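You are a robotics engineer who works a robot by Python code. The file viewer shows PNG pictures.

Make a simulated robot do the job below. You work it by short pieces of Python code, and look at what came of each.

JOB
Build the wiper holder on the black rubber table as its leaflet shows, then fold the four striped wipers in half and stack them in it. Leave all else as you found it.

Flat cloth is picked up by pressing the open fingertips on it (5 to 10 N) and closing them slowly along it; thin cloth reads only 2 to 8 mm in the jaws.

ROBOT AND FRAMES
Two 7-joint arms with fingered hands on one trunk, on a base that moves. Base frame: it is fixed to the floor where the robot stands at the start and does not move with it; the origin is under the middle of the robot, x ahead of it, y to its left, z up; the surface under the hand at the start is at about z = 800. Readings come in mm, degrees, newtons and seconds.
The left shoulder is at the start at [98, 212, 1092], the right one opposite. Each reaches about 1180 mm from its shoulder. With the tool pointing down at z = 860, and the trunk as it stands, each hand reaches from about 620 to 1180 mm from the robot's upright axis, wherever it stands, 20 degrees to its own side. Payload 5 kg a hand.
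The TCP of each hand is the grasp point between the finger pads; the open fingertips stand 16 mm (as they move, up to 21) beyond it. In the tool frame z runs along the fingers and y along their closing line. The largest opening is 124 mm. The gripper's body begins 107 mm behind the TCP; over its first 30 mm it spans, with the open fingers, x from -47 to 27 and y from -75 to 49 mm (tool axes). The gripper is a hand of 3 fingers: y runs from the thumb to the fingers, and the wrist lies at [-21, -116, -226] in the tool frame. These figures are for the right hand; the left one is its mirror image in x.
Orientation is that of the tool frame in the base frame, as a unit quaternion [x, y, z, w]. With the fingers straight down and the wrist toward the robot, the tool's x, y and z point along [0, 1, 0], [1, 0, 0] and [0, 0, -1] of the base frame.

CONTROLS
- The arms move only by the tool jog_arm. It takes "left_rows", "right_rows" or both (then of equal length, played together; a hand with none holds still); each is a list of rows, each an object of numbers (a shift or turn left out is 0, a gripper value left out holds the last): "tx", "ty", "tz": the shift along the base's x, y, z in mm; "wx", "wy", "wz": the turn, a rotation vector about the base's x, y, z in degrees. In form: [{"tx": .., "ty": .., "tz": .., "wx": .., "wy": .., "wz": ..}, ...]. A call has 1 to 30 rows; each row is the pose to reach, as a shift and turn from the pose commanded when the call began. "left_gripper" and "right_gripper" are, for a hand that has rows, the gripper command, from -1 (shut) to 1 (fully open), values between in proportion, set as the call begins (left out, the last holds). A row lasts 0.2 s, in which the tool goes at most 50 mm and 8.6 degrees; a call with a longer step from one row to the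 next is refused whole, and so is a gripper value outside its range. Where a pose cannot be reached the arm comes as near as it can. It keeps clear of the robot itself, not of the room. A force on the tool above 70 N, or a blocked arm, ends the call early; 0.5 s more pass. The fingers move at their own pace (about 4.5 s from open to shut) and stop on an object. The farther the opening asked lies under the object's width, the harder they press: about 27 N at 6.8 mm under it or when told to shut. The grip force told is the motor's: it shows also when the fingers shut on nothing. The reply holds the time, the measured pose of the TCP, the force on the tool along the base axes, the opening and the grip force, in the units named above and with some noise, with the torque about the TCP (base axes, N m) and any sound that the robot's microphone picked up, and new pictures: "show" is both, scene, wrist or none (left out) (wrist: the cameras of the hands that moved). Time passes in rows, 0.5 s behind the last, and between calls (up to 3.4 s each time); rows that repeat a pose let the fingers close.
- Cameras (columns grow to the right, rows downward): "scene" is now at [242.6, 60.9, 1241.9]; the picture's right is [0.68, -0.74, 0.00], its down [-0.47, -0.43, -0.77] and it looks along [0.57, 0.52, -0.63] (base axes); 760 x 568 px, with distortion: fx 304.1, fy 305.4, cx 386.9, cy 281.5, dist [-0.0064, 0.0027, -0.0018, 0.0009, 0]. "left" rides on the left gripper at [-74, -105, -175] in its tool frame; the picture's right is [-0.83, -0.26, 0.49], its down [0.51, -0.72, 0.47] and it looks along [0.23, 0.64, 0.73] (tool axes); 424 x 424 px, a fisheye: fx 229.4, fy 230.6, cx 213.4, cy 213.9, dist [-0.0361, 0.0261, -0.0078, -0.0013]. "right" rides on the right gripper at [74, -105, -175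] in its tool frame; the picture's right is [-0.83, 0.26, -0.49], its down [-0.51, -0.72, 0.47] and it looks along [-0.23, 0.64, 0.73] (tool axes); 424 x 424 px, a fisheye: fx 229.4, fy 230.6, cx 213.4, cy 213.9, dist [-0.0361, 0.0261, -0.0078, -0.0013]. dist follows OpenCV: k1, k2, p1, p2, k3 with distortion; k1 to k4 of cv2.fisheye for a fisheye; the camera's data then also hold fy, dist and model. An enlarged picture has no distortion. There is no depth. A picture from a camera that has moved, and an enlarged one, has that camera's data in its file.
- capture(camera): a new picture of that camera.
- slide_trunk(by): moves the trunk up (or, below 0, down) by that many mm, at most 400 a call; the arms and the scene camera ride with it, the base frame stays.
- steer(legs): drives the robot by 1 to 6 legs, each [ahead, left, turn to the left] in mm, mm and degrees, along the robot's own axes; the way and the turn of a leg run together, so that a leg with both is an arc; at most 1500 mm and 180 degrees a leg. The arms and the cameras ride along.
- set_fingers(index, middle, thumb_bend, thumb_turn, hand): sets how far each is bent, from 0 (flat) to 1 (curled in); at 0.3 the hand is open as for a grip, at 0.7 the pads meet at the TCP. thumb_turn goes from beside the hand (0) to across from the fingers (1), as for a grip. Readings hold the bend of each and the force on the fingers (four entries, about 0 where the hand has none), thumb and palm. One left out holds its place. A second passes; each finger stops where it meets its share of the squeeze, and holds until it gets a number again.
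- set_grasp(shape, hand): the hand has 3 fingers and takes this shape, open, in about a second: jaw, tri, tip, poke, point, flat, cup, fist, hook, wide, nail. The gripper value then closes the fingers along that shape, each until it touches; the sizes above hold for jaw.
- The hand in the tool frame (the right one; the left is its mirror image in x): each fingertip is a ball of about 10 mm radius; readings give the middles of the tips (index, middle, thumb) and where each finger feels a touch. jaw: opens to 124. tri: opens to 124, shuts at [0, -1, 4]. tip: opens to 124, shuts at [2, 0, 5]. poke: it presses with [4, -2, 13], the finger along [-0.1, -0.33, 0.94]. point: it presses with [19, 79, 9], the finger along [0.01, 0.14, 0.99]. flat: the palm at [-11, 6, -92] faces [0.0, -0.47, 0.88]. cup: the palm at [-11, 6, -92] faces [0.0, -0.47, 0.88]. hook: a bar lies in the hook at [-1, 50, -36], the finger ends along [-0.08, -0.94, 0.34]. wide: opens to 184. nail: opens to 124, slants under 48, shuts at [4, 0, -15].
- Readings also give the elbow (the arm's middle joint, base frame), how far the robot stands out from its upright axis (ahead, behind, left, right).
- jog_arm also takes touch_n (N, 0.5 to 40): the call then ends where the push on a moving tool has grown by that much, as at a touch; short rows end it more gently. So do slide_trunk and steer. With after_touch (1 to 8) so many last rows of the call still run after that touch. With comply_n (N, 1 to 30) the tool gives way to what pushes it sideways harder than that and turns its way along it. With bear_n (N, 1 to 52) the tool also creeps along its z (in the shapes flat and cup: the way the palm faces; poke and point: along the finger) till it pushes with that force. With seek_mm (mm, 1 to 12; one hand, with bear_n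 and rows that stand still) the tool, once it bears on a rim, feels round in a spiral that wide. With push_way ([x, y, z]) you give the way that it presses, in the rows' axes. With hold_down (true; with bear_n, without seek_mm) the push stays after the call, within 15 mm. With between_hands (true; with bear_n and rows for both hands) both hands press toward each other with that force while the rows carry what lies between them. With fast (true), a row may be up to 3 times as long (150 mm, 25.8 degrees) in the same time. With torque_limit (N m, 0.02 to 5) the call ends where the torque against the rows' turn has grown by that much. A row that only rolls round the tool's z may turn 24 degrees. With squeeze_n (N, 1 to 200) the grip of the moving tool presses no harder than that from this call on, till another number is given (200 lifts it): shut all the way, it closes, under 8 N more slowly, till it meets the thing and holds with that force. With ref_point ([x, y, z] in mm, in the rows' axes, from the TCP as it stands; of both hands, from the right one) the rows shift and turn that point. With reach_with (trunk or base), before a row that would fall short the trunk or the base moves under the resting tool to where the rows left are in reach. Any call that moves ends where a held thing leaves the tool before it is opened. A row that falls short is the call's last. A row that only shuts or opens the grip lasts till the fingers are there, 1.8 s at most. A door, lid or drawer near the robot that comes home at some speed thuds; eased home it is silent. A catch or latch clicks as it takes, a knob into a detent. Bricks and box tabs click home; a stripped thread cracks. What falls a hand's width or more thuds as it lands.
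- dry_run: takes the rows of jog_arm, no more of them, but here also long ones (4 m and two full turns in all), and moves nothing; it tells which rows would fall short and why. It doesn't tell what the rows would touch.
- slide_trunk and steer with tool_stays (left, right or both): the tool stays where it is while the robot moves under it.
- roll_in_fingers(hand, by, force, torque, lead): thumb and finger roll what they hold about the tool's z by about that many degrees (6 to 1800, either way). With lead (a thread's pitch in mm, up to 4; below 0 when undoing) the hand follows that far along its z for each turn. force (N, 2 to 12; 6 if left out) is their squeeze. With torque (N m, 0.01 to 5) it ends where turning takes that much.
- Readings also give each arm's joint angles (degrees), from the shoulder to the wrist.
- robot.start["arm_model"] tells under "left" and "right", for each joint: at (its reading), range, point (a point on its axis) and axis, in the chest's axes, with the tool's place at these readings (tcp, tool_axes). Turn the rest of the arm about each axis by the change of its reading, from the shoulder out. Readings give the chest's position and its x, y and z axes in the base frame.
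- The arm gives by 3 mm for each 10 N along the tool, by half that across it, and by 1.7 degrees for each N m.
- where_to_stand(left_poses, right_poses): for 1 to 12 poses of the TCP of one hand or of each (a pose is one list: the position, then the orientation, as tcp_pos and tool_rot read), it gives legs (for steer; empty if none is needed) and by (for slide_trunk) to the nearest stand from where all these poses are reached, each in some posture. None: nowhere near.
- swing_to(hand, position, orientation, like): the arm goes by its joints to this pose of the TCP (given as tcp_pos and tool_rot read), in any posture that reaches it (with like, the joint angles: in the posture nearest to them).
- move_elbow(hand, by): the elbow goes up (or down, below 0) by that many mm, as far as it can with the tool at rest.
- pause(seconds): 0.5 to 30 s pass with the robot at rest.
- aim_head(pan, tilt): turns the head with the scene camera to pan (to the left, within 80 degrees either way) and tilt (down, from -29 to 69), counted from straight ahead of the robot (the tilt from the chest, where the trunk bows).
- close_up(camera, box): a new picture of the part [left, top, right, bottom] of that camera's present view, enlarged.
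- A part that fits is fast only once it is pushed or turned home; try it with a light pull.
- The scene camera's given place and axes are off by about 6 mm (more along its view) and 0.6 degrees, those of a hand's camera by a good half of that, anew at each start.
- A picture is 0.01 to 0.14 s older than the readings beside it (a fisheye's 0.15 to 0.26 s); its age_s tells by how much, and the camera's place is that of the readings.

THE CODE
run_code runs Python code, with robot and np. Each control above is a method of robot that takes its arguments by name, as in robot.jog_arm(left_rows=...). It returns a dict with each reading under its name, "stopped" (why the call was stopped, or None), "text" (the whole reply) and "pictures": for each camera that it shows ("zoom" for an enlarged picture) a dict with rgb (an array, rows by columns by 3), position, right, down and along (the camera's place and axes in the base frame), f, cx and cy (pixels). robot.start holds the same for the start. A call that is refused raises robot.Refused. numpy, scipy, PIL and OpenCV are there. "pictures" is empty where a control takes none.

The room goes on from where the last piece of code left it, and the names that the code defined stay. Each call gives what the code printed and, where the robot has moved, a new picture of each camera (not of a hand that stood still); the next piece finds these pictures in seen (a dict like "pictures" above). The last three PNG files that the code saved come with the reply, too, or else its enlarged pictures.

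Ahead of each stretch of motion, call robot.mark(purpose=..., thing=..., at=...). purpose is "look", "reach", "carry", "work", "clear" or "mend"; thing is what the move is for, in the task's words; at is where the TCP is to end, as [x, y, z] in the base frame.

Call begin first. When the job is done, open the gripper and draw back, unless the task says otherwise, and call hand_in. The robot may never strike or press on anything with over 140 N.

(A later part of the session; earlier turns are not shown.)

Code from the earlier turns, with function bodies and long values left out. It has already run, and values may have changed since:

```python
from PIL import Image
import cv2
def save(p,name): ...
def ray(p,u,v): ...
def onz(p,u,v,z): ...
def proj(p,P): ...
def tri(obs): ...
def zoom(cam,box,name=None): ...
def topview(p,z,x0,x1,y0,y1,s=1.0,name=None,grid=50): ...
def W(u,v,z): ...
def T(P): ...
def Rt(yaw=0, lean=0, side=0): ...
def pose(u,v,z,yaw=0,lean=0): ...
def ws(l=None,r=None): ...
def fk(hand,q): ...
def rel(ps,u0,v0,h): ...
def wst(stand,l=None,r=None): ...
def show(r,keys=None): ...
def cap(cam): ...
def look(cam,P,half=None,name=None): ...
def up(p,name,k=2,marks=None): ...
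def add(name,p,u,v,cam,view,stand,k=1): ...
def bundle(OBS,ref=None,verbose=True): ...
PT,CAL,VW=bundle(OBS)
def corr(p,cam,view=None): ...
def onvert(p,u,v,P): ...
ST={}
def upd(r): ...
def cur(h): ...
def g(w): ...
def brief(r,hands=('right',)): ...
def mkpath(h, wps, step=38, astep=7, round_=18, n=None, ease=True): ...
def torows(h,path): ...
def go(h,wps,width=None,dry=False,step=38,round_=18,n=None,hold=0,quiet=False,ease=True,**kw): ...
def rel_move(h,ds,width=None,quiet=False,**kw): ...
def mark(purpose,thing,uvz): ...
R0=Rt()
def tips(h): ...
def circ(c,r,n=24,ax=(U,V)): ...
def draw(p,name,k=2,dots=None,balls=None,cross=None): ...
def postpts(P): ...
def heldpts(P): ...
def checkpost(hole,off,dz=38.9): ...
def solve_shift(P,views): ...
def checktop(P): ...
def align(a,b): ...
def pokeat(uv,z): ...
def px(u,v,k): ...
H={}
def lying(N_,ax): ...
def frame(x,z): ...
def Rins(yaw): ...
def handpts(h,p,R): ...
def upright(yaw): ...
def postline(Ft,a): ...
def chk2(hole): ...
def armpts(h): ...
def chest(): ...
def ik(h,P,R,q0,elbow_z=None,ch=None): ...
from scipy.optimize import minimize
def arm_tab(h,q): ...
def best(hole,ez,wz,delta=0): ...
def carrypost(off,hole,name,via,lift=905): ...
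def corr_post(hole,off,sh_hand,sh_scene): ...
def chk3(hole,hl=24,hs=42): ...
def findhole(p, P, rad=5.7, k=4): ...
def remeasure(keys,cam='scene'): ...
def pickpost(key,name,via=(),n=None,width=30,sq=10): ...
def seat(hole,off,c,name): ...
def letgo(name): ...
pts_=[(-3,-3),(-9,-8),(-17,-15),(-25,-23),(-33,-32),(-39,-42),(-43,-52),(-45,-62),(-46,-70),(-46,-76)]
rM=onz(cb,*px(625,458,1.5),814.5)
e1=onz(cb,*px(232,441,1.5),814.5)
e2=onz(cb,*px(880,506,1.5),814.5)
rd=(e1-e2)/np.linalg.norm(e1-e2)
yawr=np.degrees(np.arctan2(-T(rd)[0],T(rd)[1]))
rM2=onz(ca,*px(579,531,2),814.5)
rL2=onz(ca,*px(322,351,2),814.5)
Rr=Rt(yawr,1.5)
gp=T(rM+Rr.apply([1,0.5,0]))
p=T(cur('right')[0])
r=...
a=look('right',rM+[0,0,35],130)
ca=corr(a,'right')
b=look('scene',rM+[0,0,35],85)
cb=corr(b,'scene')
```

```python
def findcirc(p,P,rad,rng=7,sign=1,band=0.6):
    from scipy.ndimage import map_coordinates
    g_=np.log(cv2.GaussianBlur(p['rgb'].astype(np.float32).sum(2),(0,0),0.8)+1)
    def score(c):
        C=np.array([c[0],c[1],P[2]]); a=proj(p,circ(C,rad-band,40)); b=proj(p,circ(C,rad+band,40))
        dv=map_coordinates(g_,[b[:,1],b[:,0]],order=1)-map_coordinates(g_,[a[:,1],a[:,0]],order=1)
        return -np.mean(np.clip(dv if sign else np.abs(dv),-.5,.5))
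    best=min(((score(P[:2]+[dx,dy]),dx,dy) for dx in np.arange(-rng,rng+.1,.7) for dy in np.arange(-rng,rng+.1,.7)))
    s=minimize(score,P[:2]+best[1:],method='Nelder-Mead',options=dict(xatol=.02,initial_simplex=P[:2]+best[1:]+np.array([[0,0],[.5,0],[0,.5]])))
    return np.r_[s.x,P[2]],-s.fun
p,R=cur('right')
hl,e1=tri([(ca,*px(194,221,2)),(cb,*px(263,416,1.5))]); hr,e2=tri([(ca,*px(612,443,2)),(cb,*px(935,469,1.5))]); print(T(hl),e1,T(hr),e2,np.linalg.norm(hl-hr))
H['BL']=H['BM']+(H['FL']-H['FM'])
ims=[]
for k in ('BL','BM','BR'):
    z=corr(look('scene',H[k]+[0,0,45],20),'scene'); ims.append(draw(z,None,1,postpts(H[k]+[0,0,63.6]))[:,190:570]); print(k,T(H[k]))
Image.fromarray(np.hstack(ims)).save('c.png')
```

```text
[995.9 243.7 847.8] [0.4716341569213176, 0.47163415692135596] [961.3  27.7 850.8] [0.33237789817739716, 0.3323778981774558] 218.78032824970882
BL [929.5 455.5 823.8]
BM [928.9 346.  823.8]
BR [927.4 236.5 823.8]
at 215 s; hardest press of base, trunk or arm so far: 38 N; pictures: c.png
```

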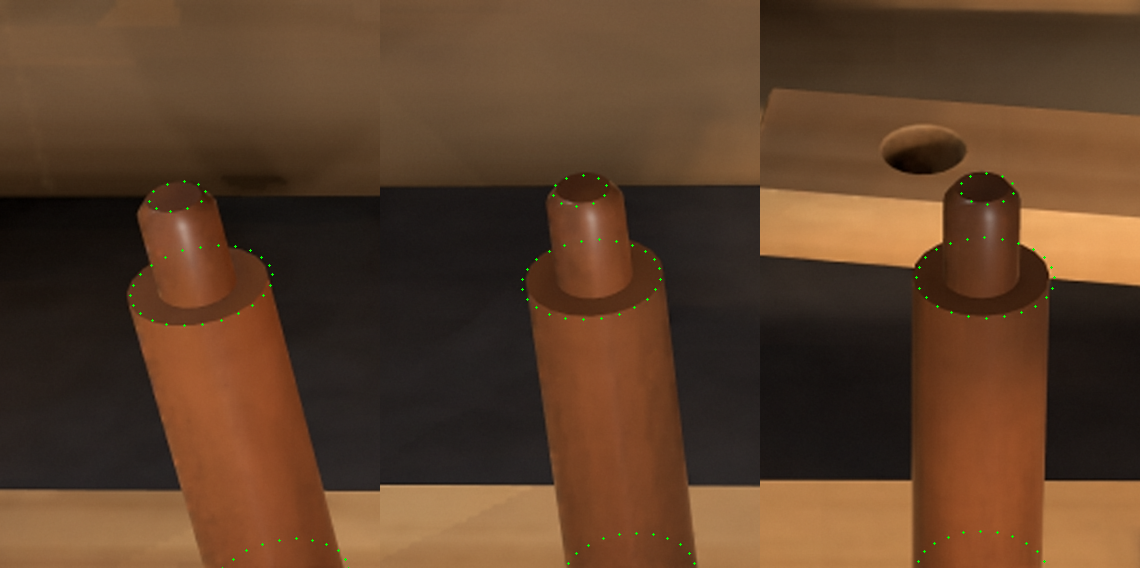

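```python
RLT=R.inv().apply(hl-p); RRT=R.inv().apply(hr-p)
def railpose(A,B,ztop,R,RLT,RRT):
    # tool pose that puts the rail's left and right holes over A and B
    d=A-B; d[2]=0
    Rn=align(R.apply(RLT-RRT),d)*R
    m=(A+B)/2; m[2]=ztop
    return T(m-Rn.apply((RLT+RRT)/2)),Rn
tg,Rn=railpose(H['BL'].copy(),H['BR'].copy(),903,R,RLT,RRT); print(tg,T((Rn*R0.inv()).as_rotvec(degrees=True)))
pt=T(p)
r=go('right',[((pt[0],pt[1]+5,915),R),((960,240,930),Rn),((tg[0],tg[1]-5,925),Rn),(tuple(tg),Rn)],step=28,round_=8)
def railpts(RLT,RRT):
    p,R=cur('right'); a=p+R.apply(RLT); b=p+R.apply(RRT); return a,(a+b)/2,b
def chkrail(keys):
    hs=railpts(RLT,RRT); out={}; rows_=[]
    for cam,half in (('right',22),('scene',20)):
        row=[]
        for k,h in zip(keys,hs):
            z=corr(look(cam,h-[0,0,12],half),cam); out[cam,k]=z
            im=draw(z,None,1,np.r_[circ(h,6.6),circ(H[k]+[0,0,63.6],3.5,10),circ(H[k]+[0,0,50],9)])
            row.append(im[:,:424] if cam=='right' else im[72:496,168:592])
        rows_.append(np.hstack(row))
    Image.fromarray(np.vstack(rows_)).save('a.png'); print([T(h) for h in hs]); return out
zz=chkrail(('BL','BM','BR'))
```

```text
[930.3 346.3 907.1] [ 0.3 -1.4 -1.3]
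t 218.4 stopped: None
  right uvz [930.1 346.1 907.1] rot [ 0.5 -1.4 -1.3] F [ 0.3 -0.7 -0.1] Tq [0.06, 0.1, 0.08] w 20.1 gf 14.4 tips [[8.2, 19.7, 4.4], [-16.7, 20.7, 3.5], [0.7, -20.7, 3.9]] ff [8.3, 3.8, 0.0, 0.0, 12.1, 0.0] q [133.9, 21.0, -95.7, 103.0, 58.6, -81.5, 87.1]
  > right joints allow a turn about the tool's z of: [110.0, -230.0]
  > hardest press of base, trunk or arm so far: 38 N
  > stops so far: 1
[array([929.3, 455.2, 903.5]), array([928.3, 345.8, 903. ]), array([927.3, 236.4, 902.6])]
at 218 s; hardest press of base, trunk or arm so far: 38 N; pictures: scene, right, a.png
```

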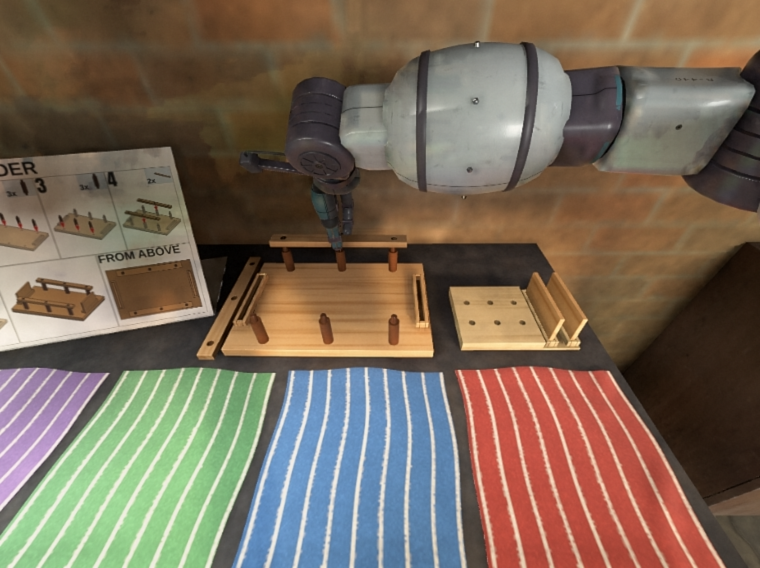

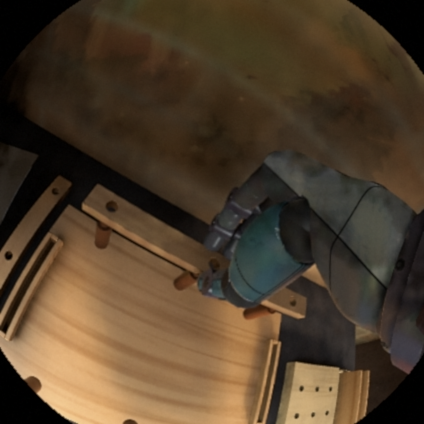

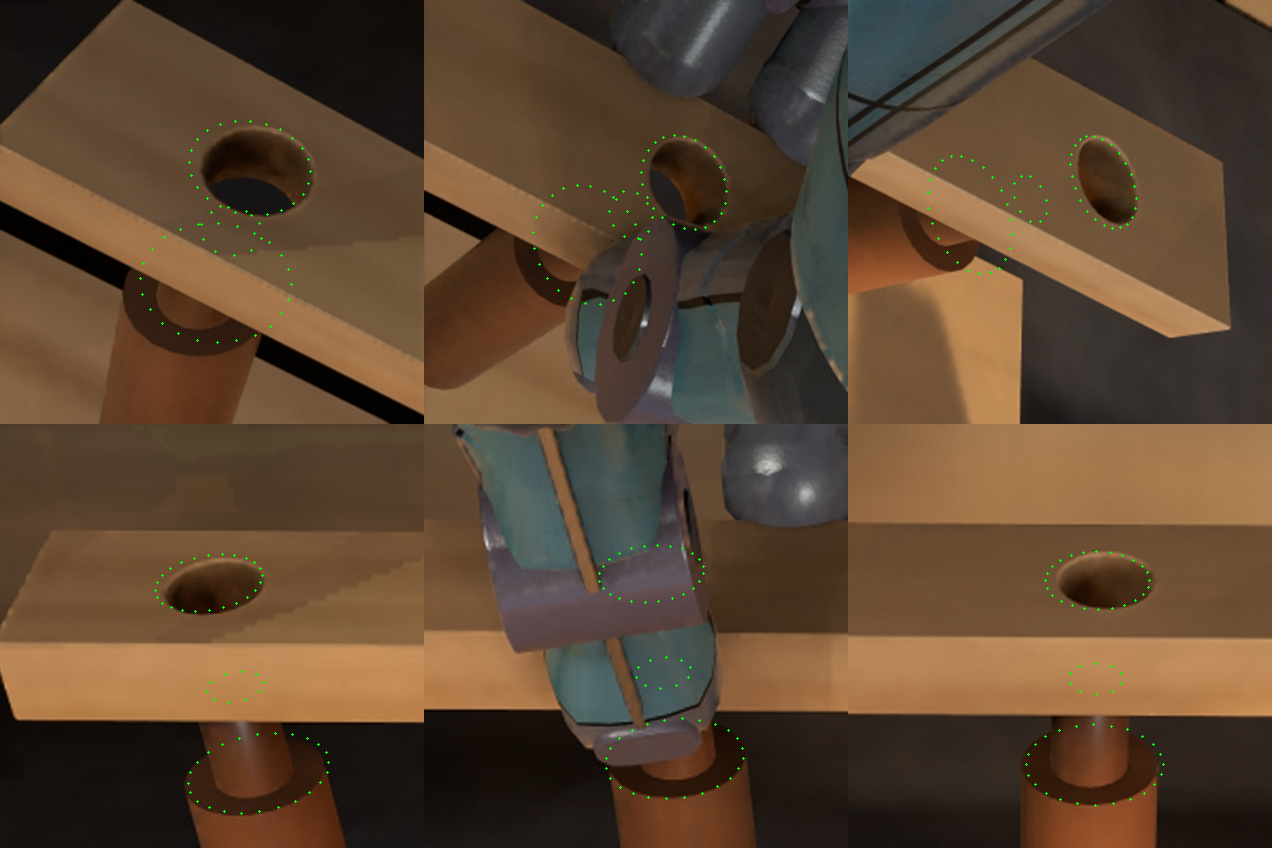

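```python
hs=railpts(RLT,RRT)
dl,e=solve_shift(hs[0],[(zz['right','BL'],1,(6+17,4-12)),(zz['scene','BL'],1,(4+2,2-1))]); print(dl,e)
dr,e=solve_shift(hs[2],[(zz['right','BR'],1,(2+28,1+3)),(zz['scene','BR'],1,(6+3,1))]); print(dr,e)
print(T(hs[0])+dl-T(H['BL']),T(hs[2])+dr-T(H['BR']))
```

```text
[ 3.2 -0.4 -1.9] [-0.8 -0.1  0.8 -0.3]
[-1.3 -1.7  2.2] [-1.4  0.8  0.6 -1.2]
[ 3.  -0.6 77.8] [-1.4 -1.8 80.9]
at 218 s; hardest press of base, trunk or arm so far: 38 N; pictures: none, as the robot has not moved
```

```python
row=[]
for k,h in zip(('BL','BR'),(hs[0],hs[2])):
    pc=cap('left'); u_,v_=proj(pc,h-[0,0,14])[0]; print(u_,v_)
    z=corr(zoom('left',[u_-11,v_-11,u_+11,v_+11]),'left'); zz['left',k]=z
    row.append(draw(z,None,1.5,np.r_[circ(h,6.6),circ(H[k]+[0,0,63.6],3.5,10),circ(H[k]+[0,0,50],9),circ(H[k],9)]))
Image.fromarray(np.hstack(row)).save('b.png')
```

```text
384.18241011277075 112.15762583400776
431.29444605831975 83.75177535127983
Traceback (most recent call last):
  File "code88", line 5, in <module>
    z=corr(zoom('left',[u_-11,v_-11,u_+11,v_+11]),'left'); zz['left',k]=z
           ~~~~^^^^^^^^^^^^^^^^^^^^^^^^^^^^^^^^^^
  File "code2", line 36, in zoom
    p=robot.close_up(camera=cam,box=[int(b) for b in box])['pictures']['zoom']
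      ~~~~~~~~~~~~~~^^^^^^^^^^^^^^^^^^^^^^^^^^^^^^^^^^^^^^
Refused: 442 is not a number from 0 to 424
at 218 s; hardest press of base, trunk or arm so far: 38 N; pictures: 553_zoom.png
```

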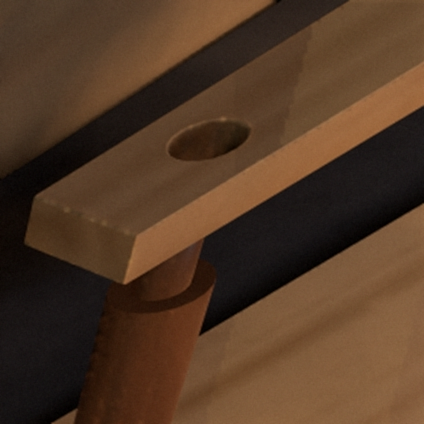

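```python
z=zz['left','BL']; print(proj(z,hs[0]),proj(z,H['BL']+[0,0,50]))
draw(z,'b.png',2,np.r_[circ(hs[0],6.6),circ(H['BL']+[0,0,50],9)])
sh=(np.array([209,139])-proj(z,hs[0])[0])-(np.array([161,284])-proj(z,H['BL']+[0,0,50])[0]); print(sh)
dl,e=solve_shift(hs[0],[(zz['right','BL'],1,(23,-8)),(zz['scene','BL'],1,(6,1)),(z,1,sh)]); print(dl,e)
```

```text
[[208.1 166.1]] [[170.4 290.5]]
[ 10.3 -20.6]
[ 0.2 -1.8  1.6] [-0.6  0.8  0.7 -1.5 -0.   1. ]
at 218 s; hardest press of base, trunk or arm so far: 38 N; pictures: b.png
```

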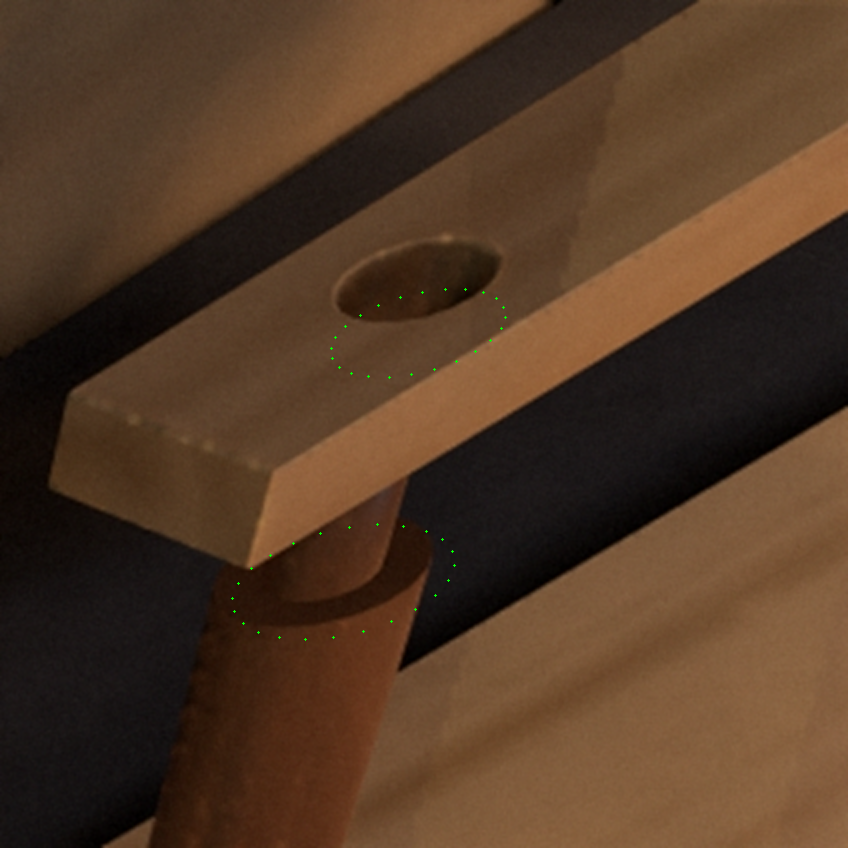

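```python
import inspect
print(ST.keys() if hasattr(ST,'keys') else ST)
print(cur('right'))
print({k:np.round(T(v),1) for k,v in H.items()})
```

```text
dict_keys(['stopped', 'clock', 'left_tcp_pos', 'left_tool_rot', 'left_wrist_force', 'left_torque', 'left_gripper_width', 'left_finger_force', 'left_shape', 'left_bend', 'left_finger forces', 'left_fingertips', 'left_joint angles', 'left_elbow', 'right_tcp_pos', 'right_tool_rot', 'right_wrist_force', 'right_torque', 'right_gripper_width', 'right_finger_force', 'right_shape', 'right_bend', 'right_finger forces', 'right_fingertips', 'right_joint angles', 'right_elbow', 'trunk travel left (down, up)', 'robot x, y, heading', 'stands out', 'chest position', 'chest axes', 'head pan, tilt', "right joints allow a turn about the tool's z of", 'left_mean force', 'right_mean force', 'right_touch', 'stopped in row 8 (right hand)', 'stopped in row 5 (right hand)', 'stopped in row 4 (right hand)', 'stopped in row 6 (right hand)', 'the right forearm leant on something, up to 38 N', 'hardest press of base, trunk or arm so far', 'stops so far', 'stopped in row 16 (right hand)', 'stopped in row 12 (right hand)', 'stopped in row 7 (right hand)', 'stopped in row 3 (right hand)'])
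(array([851.5, 509.8, 907.1]), Rotation.from_matrix(array([[-0.2,  1. ,  0. ],
                            [ 1. ,  0.2,  0. ],
                            [ 0. ,  0. , -1. ]])))
{'BL': array([929.5, 455.5, 823.8]), 'BM': array([928.9, 346. , 823.8]), 'BR': array([927.4, 236.5, 823.8]), 'FL': array([739.5, 456.7, 823.8]), 'FM': array([738.9, 347.2, 823.8]), 'FR': array([738. , 237.7, 823.8]), 'cBL': array([952. , 518.5, 823.8]), 'cBR': array([948.4, 169.8, 823.8]), 'cFL': array([724.3, 520.7, 823.8]), 'cFR': array([720.2, 172.7, 823.8])}
at 218 s; hardest press of base, trunk or arm so far: 38 N; pictures: none, as the robot has not moved
```

```python
p=cap('scene'); up(p,'s.png',2)
q=cap('right'); up(q,'r.png',2)
try:
    chkrail(['BL','BM','BR'])
except Exception as e:
    print('err',e)
```

```text
[array([929.3, 455.2, 903.5]), array([928.3, 345.8, 903. ]), array([927.3, 236.4, 902.6])]
at 218 s; hardest press of base, trunk or arm so far: 38 N; pictures: s.png, r.png, a.png
```

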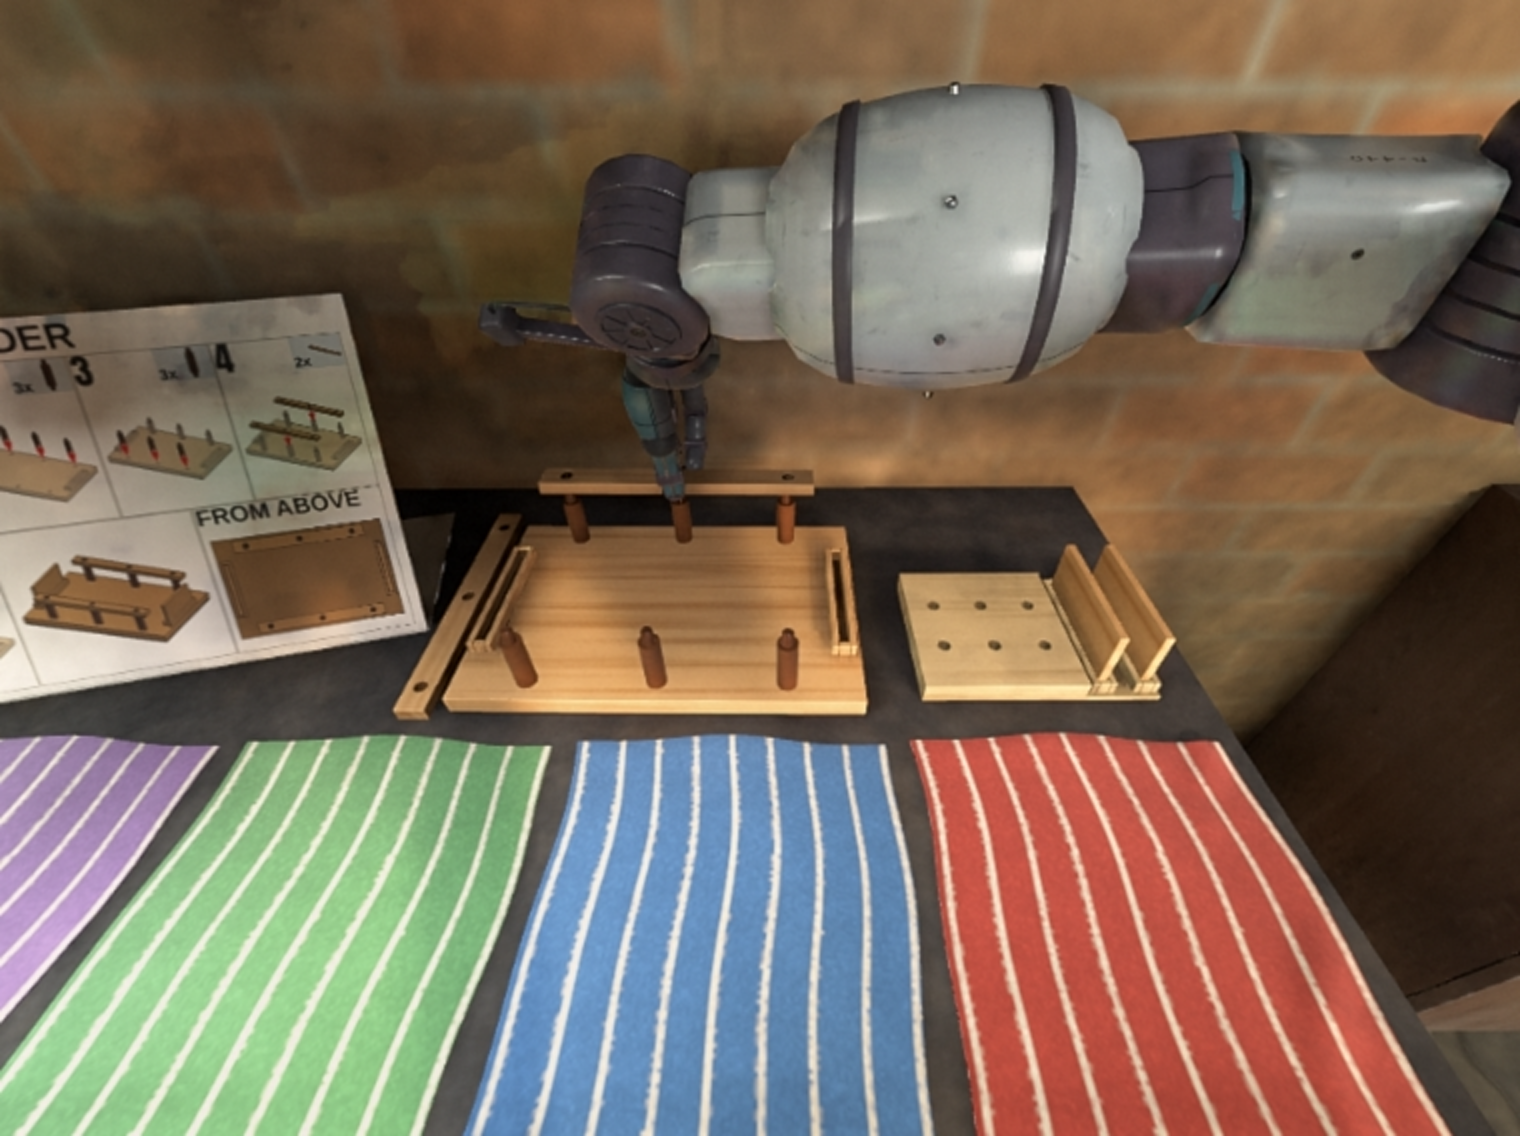

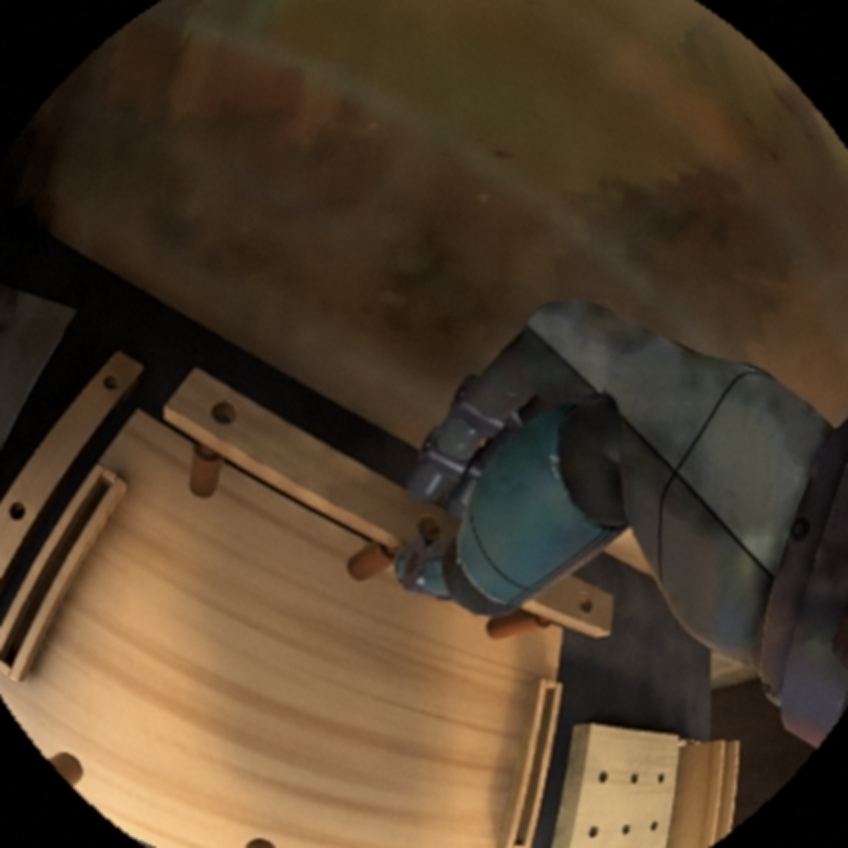

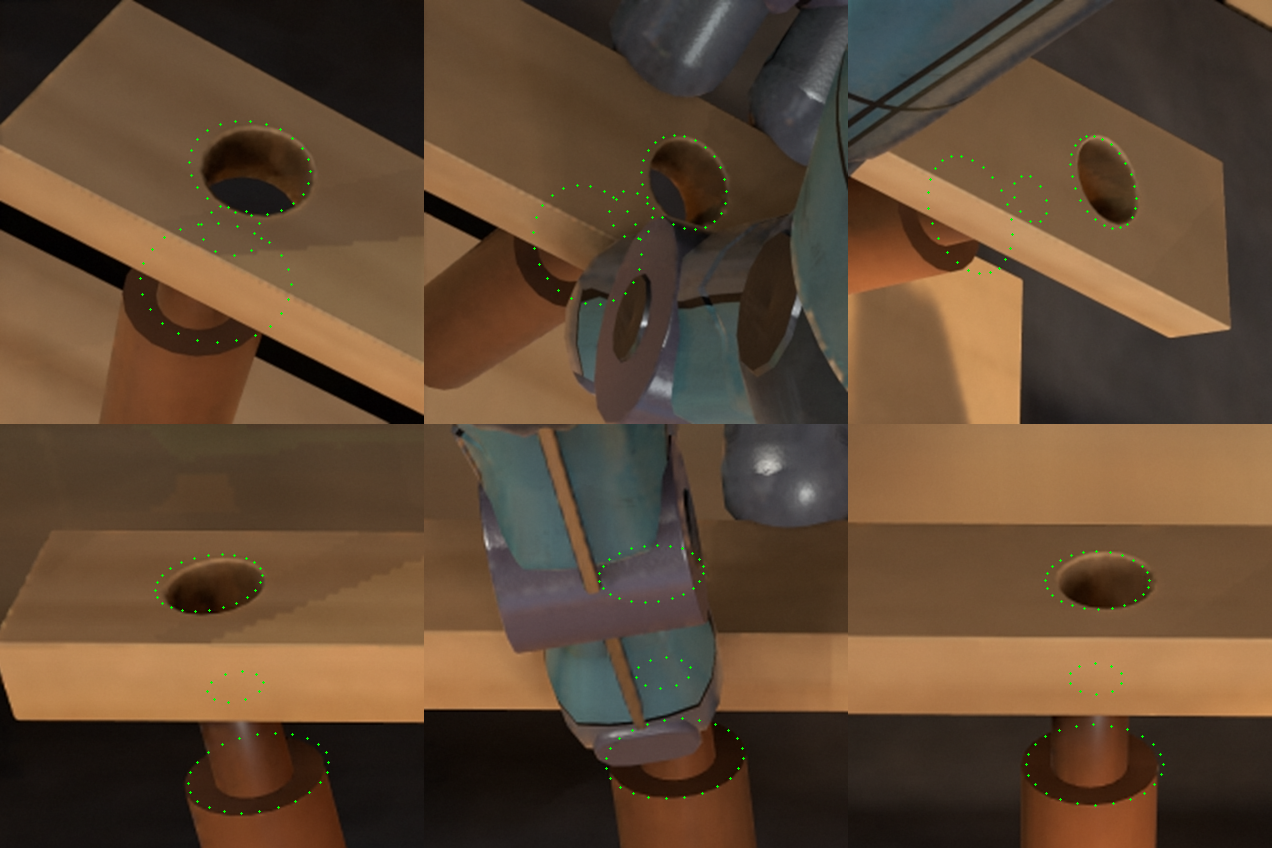

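```python
mark('carry','back rail',(930,347.8,888))
r=rel_move('right',[(0,1.2,-1),(0,1.7,-3)]+[(0,1.7,-z) for z in (6,9,12,15,18,21)],touch_n=4)
print(r['stopped'])
chkrail(['BL','BM','BR'])
```

```text
t 220.7 stopped: stopped in row 8 (right hand): the force on the tool changed by as much as was asked; the commanded pose now lies on the row's line, as far along as the tool got
  right uvz [930.6 348.1 889.5] rot [ 0.4 -1.4 -1.3] F [-0.  -0.1  1.2] Tq [0.02, -0.01, 0.04] w 20.1 gf 14.0 tips [[8.2, 19.7, 4.4], [-15.9, 21.5, 4.6], [-1.6, -20.7, 3.7]] ff [8.6, 4.5, 0.0, 0.0, 12.9, 0.0] q [133.0, 20.7, -96.6, 102.9, 57.3, -80.8, 87.9]
  > right joints allow a turn about the tool's z of: [110.0, -230.0]
  > hardest press of base, trunk or arm so far: 38 N
  > stops so far: 1
  > stopped in row 8 (right hand): the force on the tool changed by as much as was asked; the commanded pose now lies on the row's line, as far along as the tool got
stopped in row 8 (right hand): the force on the tool changed by as much as was asked; the commanded pose now lies on the row's line, as far along as the tool got
[array([929.8, 457.2, 885.7]), array([928.8, 347.9, 885.4]), array([927.8, 238.5, 885.1])]
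at 221 s; hardest press of base, trunk or arm so far: 38 N; pictures: scene, right, a.png
```

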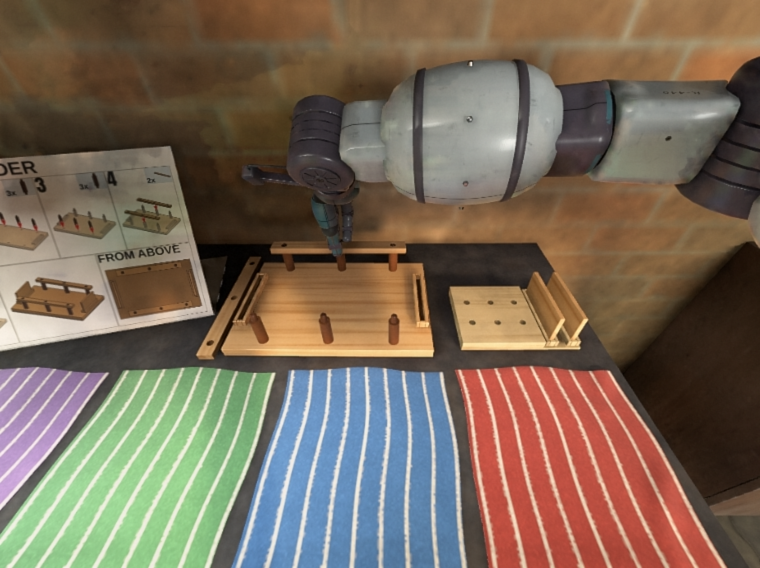

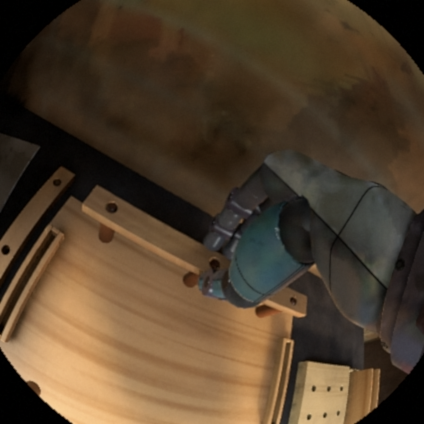

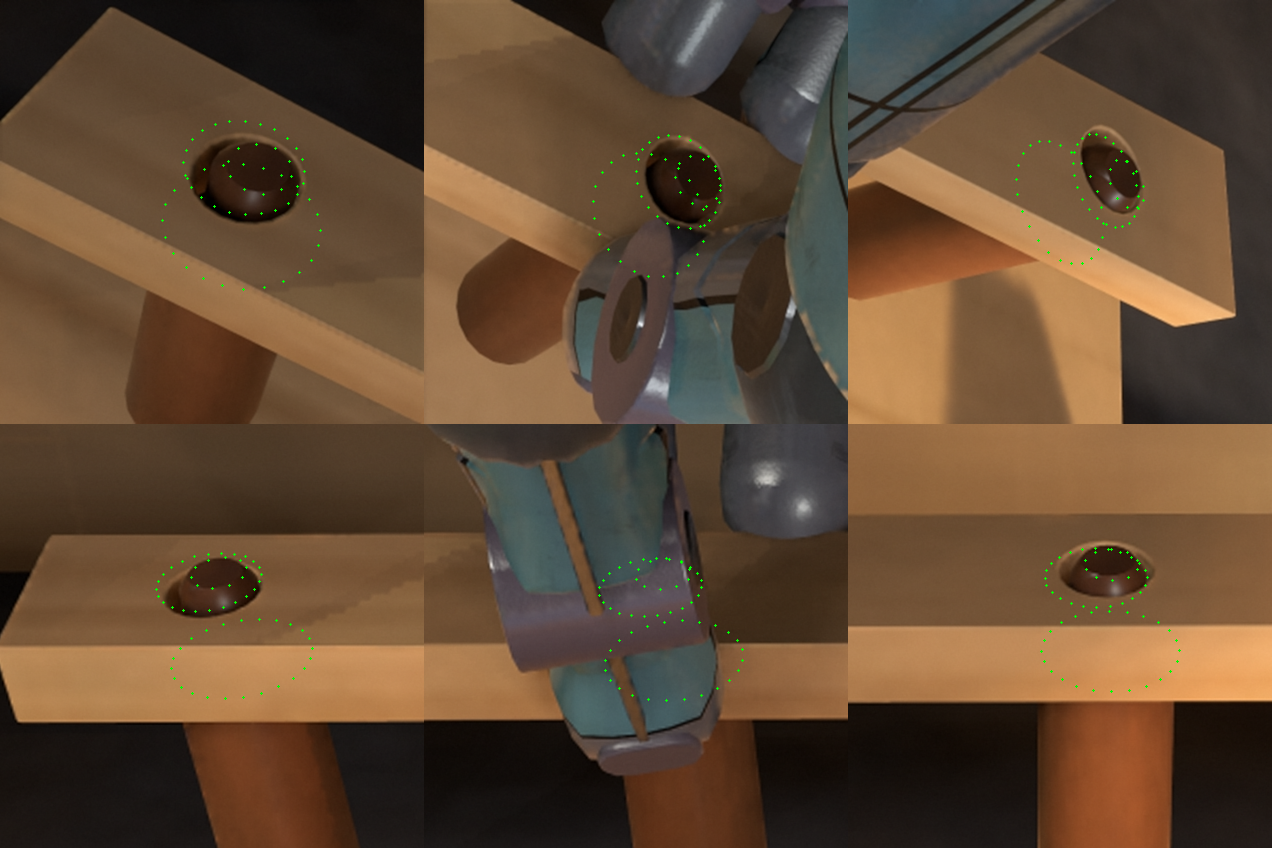

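```python
mark('work','back rail',(930.6,348,886))
r=rel_move('right',[(0,0,0)]*7,bear_n=12)
print(r['text'][:1500])
chkrail(['BL','BM','BR'])
```

```text
t 222.3 stopped: None
  right uvz [930.5 348.3 887.6] rot [ 0.7 -1.6 -1.3] F [ 0.9 -1.5 10.6] Tq [0.02, 0.0, 0.02] w 22.4 gf 14.3 tips [[9.0, 18.3, 4.6], [-15.9, 21.5, 4.6], [-0.3, -20.9, 2.9]] ff [11.5, 4.6, 0.0, 0.0, 15.0, 0.1] q [132.7, 20.7, -96.6, 103.0, 56.8, -80.7, 88.1]
  > right joints allow a turn about the tool's z of: [110.0, -230.0]
  > hardest press of base, trunk or arm so far: 38 N
  > stops so far: 1
clock: 222.3
left_tcp_pos: [580.0, 981.6, 1046.4]
left_tool_rot: [0.64, 0.768, 0.002, 0.003]
left_wrist_force: [-0.2, 0.2, 0.2]
left_mean force: [-0.17, 0.06, 0.18]
left_torque: [-0.03, -0.01, -0.01]
left_gripper_width: 123.8
left_finger_force: 0.0
left_shape: jaw
left_bend: [0.3, 0.3, 0.3, 0.97]
left_finger forces: [0.1, 0.0, 0.0, 0.1, 0.0, 0.1]
left_fingertips: [[-9.1, 71.0, 4.4], [14.9, 72.5, 5.4], [0.1, -72.3, 1.0]]
left_joint angles: [40.2, 74.6, 32.7, 108.7, 77.5, -93.1, 10.1]
left_elbow: [119.1, 962.9, 990.1]
right_tcp_pos: [851.5, 512.0, 887.6]
right_tool_rot: [0.648, 0.762, 0.015, 0.004]
right_wrist_force: [1.2, -1.3, 10.6]
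right_mean force: [0.87, -0.75, 8.77]
right_torque: [0.02, 0.0, 0.02]
right_gripper_width: 22.4
right_finger_force: 14.3
right_shape: jaw
right_bend: [0.64, 0.63, 0.63, 1.0]
right_finger forces: [11.5, 4.6, 0.0, 0.0, 15.0, 0.1]
right_fingertips: [[9.0, 18.3, 4.6], [-15.9, 21.5, 4.6], [-0.3, -20.9, 2.9]]
right_touch: [[7.9, 13.8, 4.4], [-16.1, 13.8, 3.9], [-0.2, -12.5, 3.4]]
right_joint angles: [132.7, 20.7, -96.6, 103.0, 56.8, -80.7, 88.1]
right_elbow: [714.9, 28.1, 1148.0]
right joints allow a turn about the tool's z of: [110.0, -230.0]
trunk travel left (down, up): [-286.0, 277.0]
robot x, y, heading: [109.2, 270.4, 10.0]
stands out: [840.0, 300.0, 760.0, 420.0]
chest position: [185.9, 285.3, 1107.6]
chest axes: [[0.7995, 0.1459, -0.5827], [-0.1794, 0.9838, 0.0002], [0.5733, 0.1044, 0.8127]]
head pan, tilt: [0.1, 41.9]
hardest press of base, tru
[array([929.6, 457.4, 884.4]), array([928.7, 348. , 883.5]), array([927.8, 238.6, 882.6])]
at 222 s; hardest press of base, trunk or arm so far: 38 N; pictures: scene, a.png
```

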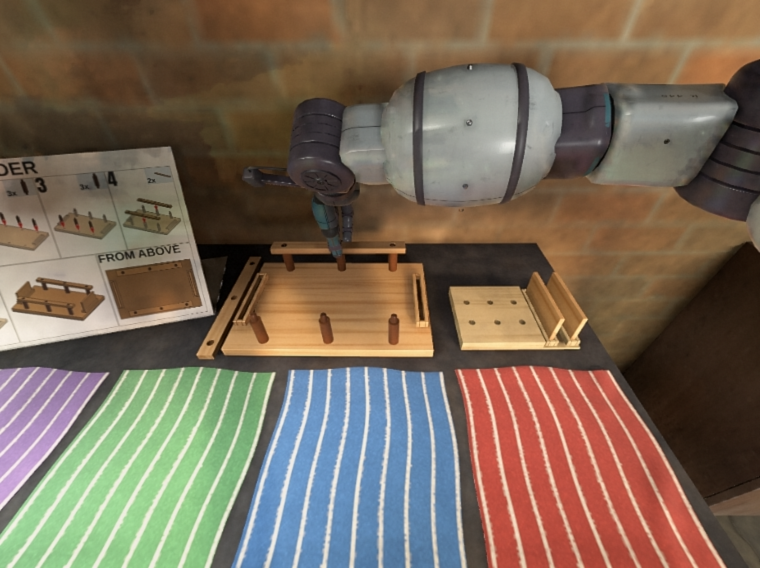

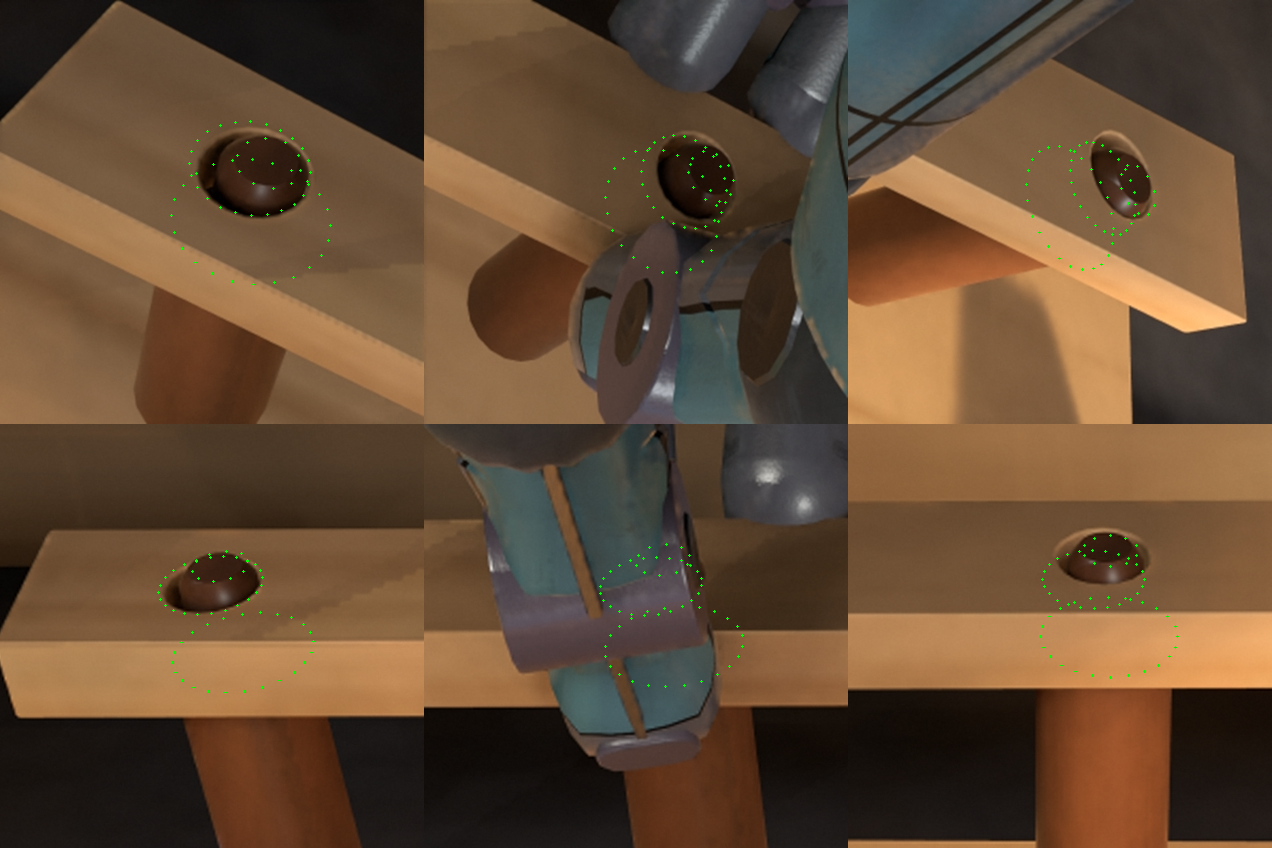

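```python
a=zoom('scene',[0,260,110,340],'a.png')
b=zoom('scene',[100,245,215,330],'b.png')
c=zoom('scene',[265,225,415,280],'c.png')
```

```text
at 222 s; hardest press of base, trunk or arm so far: 38 N; pictures: a.png, b.png, c.png
```

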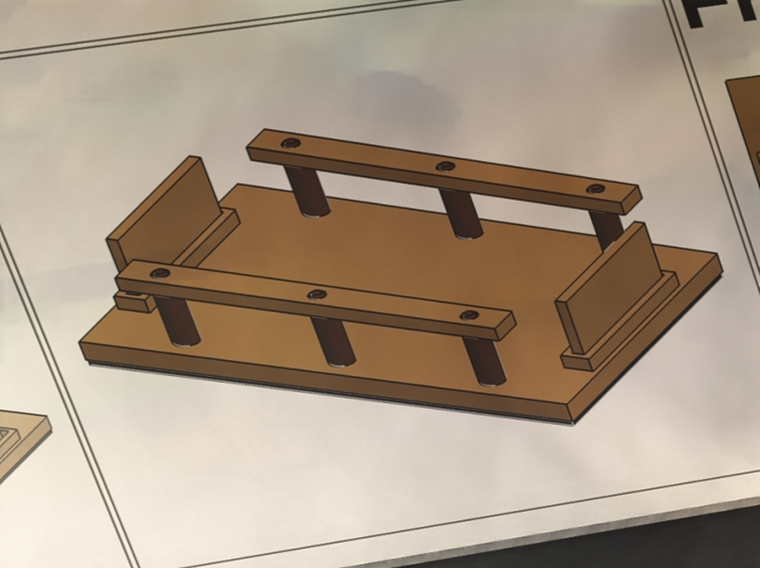

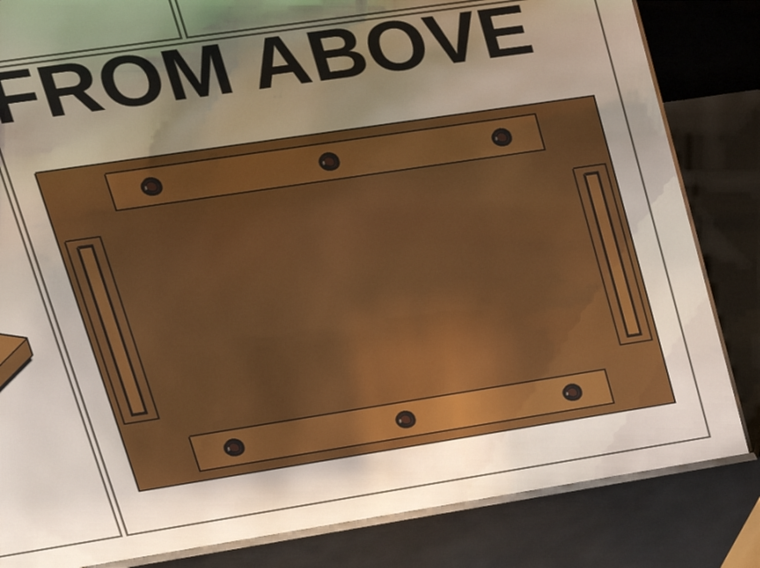

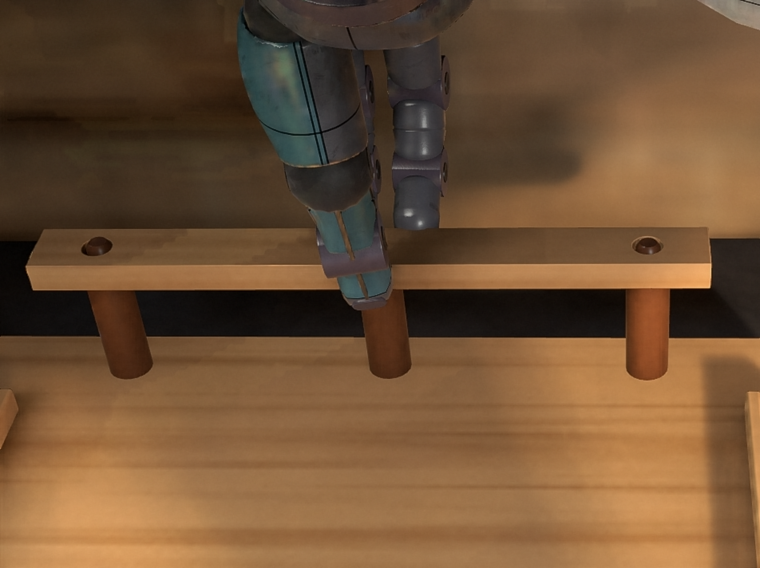

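```python
print({k:np.round(T(v),1) for k,v in PT.items()})
p=look('scene',W(800,545,814),45,'a.png')
tv=topview(p,814.5,680,1000,470,660,3,'b.png',grid=20) if False else None
import PIL.Image as I
pc=corr(p,'scene') if False else p
dots=[]
for k in ['rLN','rLM','rLF']:
    dots+=list(circ(PT[k],6.6))
draw(p,'a.png',1,dots)
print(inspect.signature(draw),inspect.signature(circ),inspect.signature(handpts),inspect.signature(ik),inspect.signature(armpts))
wps=[((930.5,348.3,925),None),((741,580.4,870),Rt(90,0)),((741,580.4,835),Rt(90,0))]
go('right',wps,dry=True)
```

```text
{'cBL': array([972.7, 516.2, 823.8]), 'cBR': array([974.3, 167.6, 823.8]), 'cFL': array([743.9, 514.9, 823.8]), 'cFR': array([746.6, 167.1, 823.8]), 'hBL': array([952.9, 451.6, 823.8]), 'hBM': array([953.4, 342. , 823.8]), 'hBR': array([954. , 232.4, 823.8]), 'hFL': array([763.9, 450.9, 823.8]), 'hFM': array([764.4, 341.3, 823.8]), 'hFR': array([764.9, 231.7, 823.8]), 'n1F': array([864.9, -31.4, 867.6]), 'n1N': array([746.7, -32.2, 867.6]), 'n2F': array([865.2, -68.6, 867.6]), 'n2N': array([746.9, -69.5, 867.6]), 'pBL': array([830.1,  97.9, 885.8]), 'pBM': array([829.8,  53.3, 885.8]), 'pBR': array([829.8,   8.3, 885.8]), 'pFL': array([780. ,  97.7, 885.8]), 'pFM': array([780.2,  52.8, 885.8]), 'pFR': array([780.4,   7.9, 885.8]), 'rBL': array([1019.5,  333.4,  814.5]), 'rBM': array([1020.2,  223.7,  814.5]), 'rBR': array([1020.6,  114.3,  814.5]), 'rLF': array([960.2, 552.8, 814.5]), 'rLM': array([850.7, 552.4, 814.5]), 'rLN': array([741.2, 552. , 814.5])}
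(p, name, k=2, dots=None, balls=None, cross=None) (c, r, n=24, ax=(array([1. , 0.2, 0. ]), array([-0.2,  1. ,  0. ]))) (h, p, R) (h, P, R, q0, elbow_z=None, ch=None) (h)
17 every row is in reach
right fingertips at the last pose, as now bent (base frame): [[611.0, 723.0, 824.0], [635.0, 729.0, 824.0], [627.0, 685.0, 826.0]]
at 222 s; hardest press of base, trunk or arm so far: 38 N; pictures: scene, a.png
```

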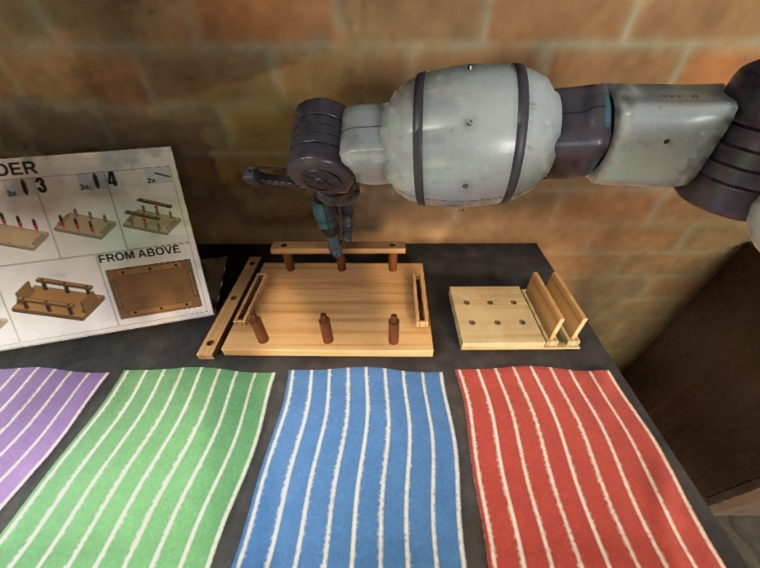

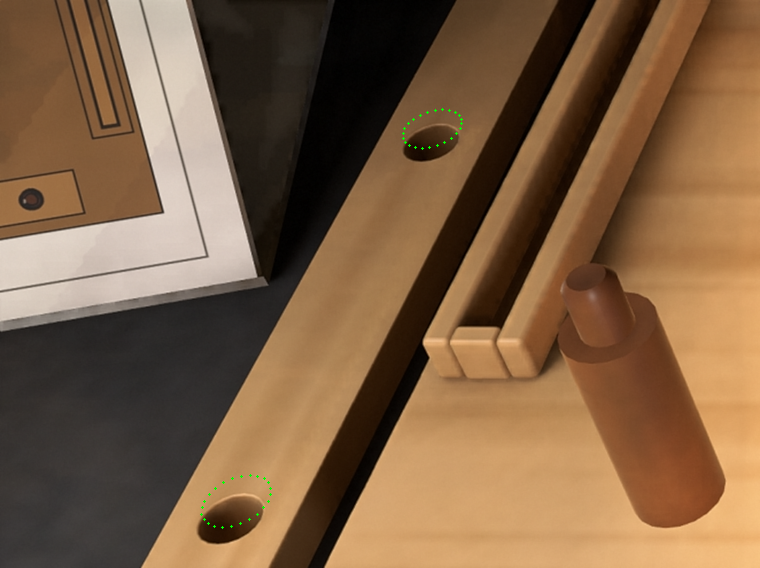

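```python
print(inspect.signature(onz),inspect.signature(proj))
print(p.keys())
for (x,y) in [(230,518.5),(431,142.5)]:
    print(T(onz(p,x,y,814.5)))
print('leaflet corner',T(onz(p,268,287,802)))
print('post FL top',T(onz(p,591,276,887.4)), 'foot', T(onz(p,682,490,823.8)))
print('slot outer near corners top', T(onz(p,423,343,835.8)),T(onz(p,533,343,835.8)),'bottom',T(onz(p,440,378,823.8)),T(onz(p,540,378,823.8)))
print('board left edge',T(onz(p,325,565,823.8)),T(onz(p,425,380,823.8)))
```

```text
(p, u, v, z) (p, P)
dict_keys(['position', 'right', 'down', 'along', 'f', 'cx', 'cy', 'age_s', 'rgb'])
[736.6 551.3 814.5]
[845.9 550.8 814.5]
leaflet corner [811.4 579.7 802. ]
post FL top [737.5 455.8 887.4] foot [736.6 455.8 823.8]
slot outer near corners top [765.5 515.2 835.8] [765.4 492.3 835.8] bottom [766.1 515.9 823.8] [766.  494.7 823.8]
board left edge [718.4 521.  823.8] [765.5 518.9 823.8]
at 222 s; hardest press of base, trunk or arm so far: 38 N; pictures: none, as the robot has not moved
```

```python
print([np.round(x) for x in armpts('right')])
print(ST['chest position'], ST['right_joint angles'])
import dis
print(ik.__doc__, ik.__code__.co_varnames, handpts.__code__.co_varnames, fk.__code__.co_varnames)
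print(T(np.array(ST['right_elbow'])))
P=W(739,580,825); R=Rt(90,0)
print(R.as_matrix())
wrist=P+R.apply([-21,-116,-226]); print('wrist',T(wrist))
```

```text
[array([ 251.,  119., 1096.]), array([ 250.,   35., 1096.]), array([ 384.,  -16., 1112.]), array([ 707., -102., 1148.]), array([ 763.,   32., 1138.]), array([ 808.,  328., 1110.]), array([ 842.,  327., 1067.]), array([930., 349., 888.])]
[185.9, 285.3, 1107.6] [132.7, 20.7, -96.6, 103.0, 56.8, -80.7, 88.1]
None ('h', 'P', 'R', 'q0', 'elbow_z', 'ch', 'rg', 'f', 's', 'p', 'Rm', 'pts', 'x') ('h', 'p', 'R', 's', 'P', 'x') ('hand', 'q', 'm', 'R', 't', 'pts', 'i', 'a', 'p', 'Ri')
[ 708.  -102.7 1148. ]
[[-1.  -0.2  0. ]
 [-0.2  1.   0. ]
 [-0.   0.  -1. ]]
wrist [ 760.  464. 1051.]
at 222 s; hardest press of base, trunk or arm so far: 38 N; pictures: none, as the robot has not moved
```

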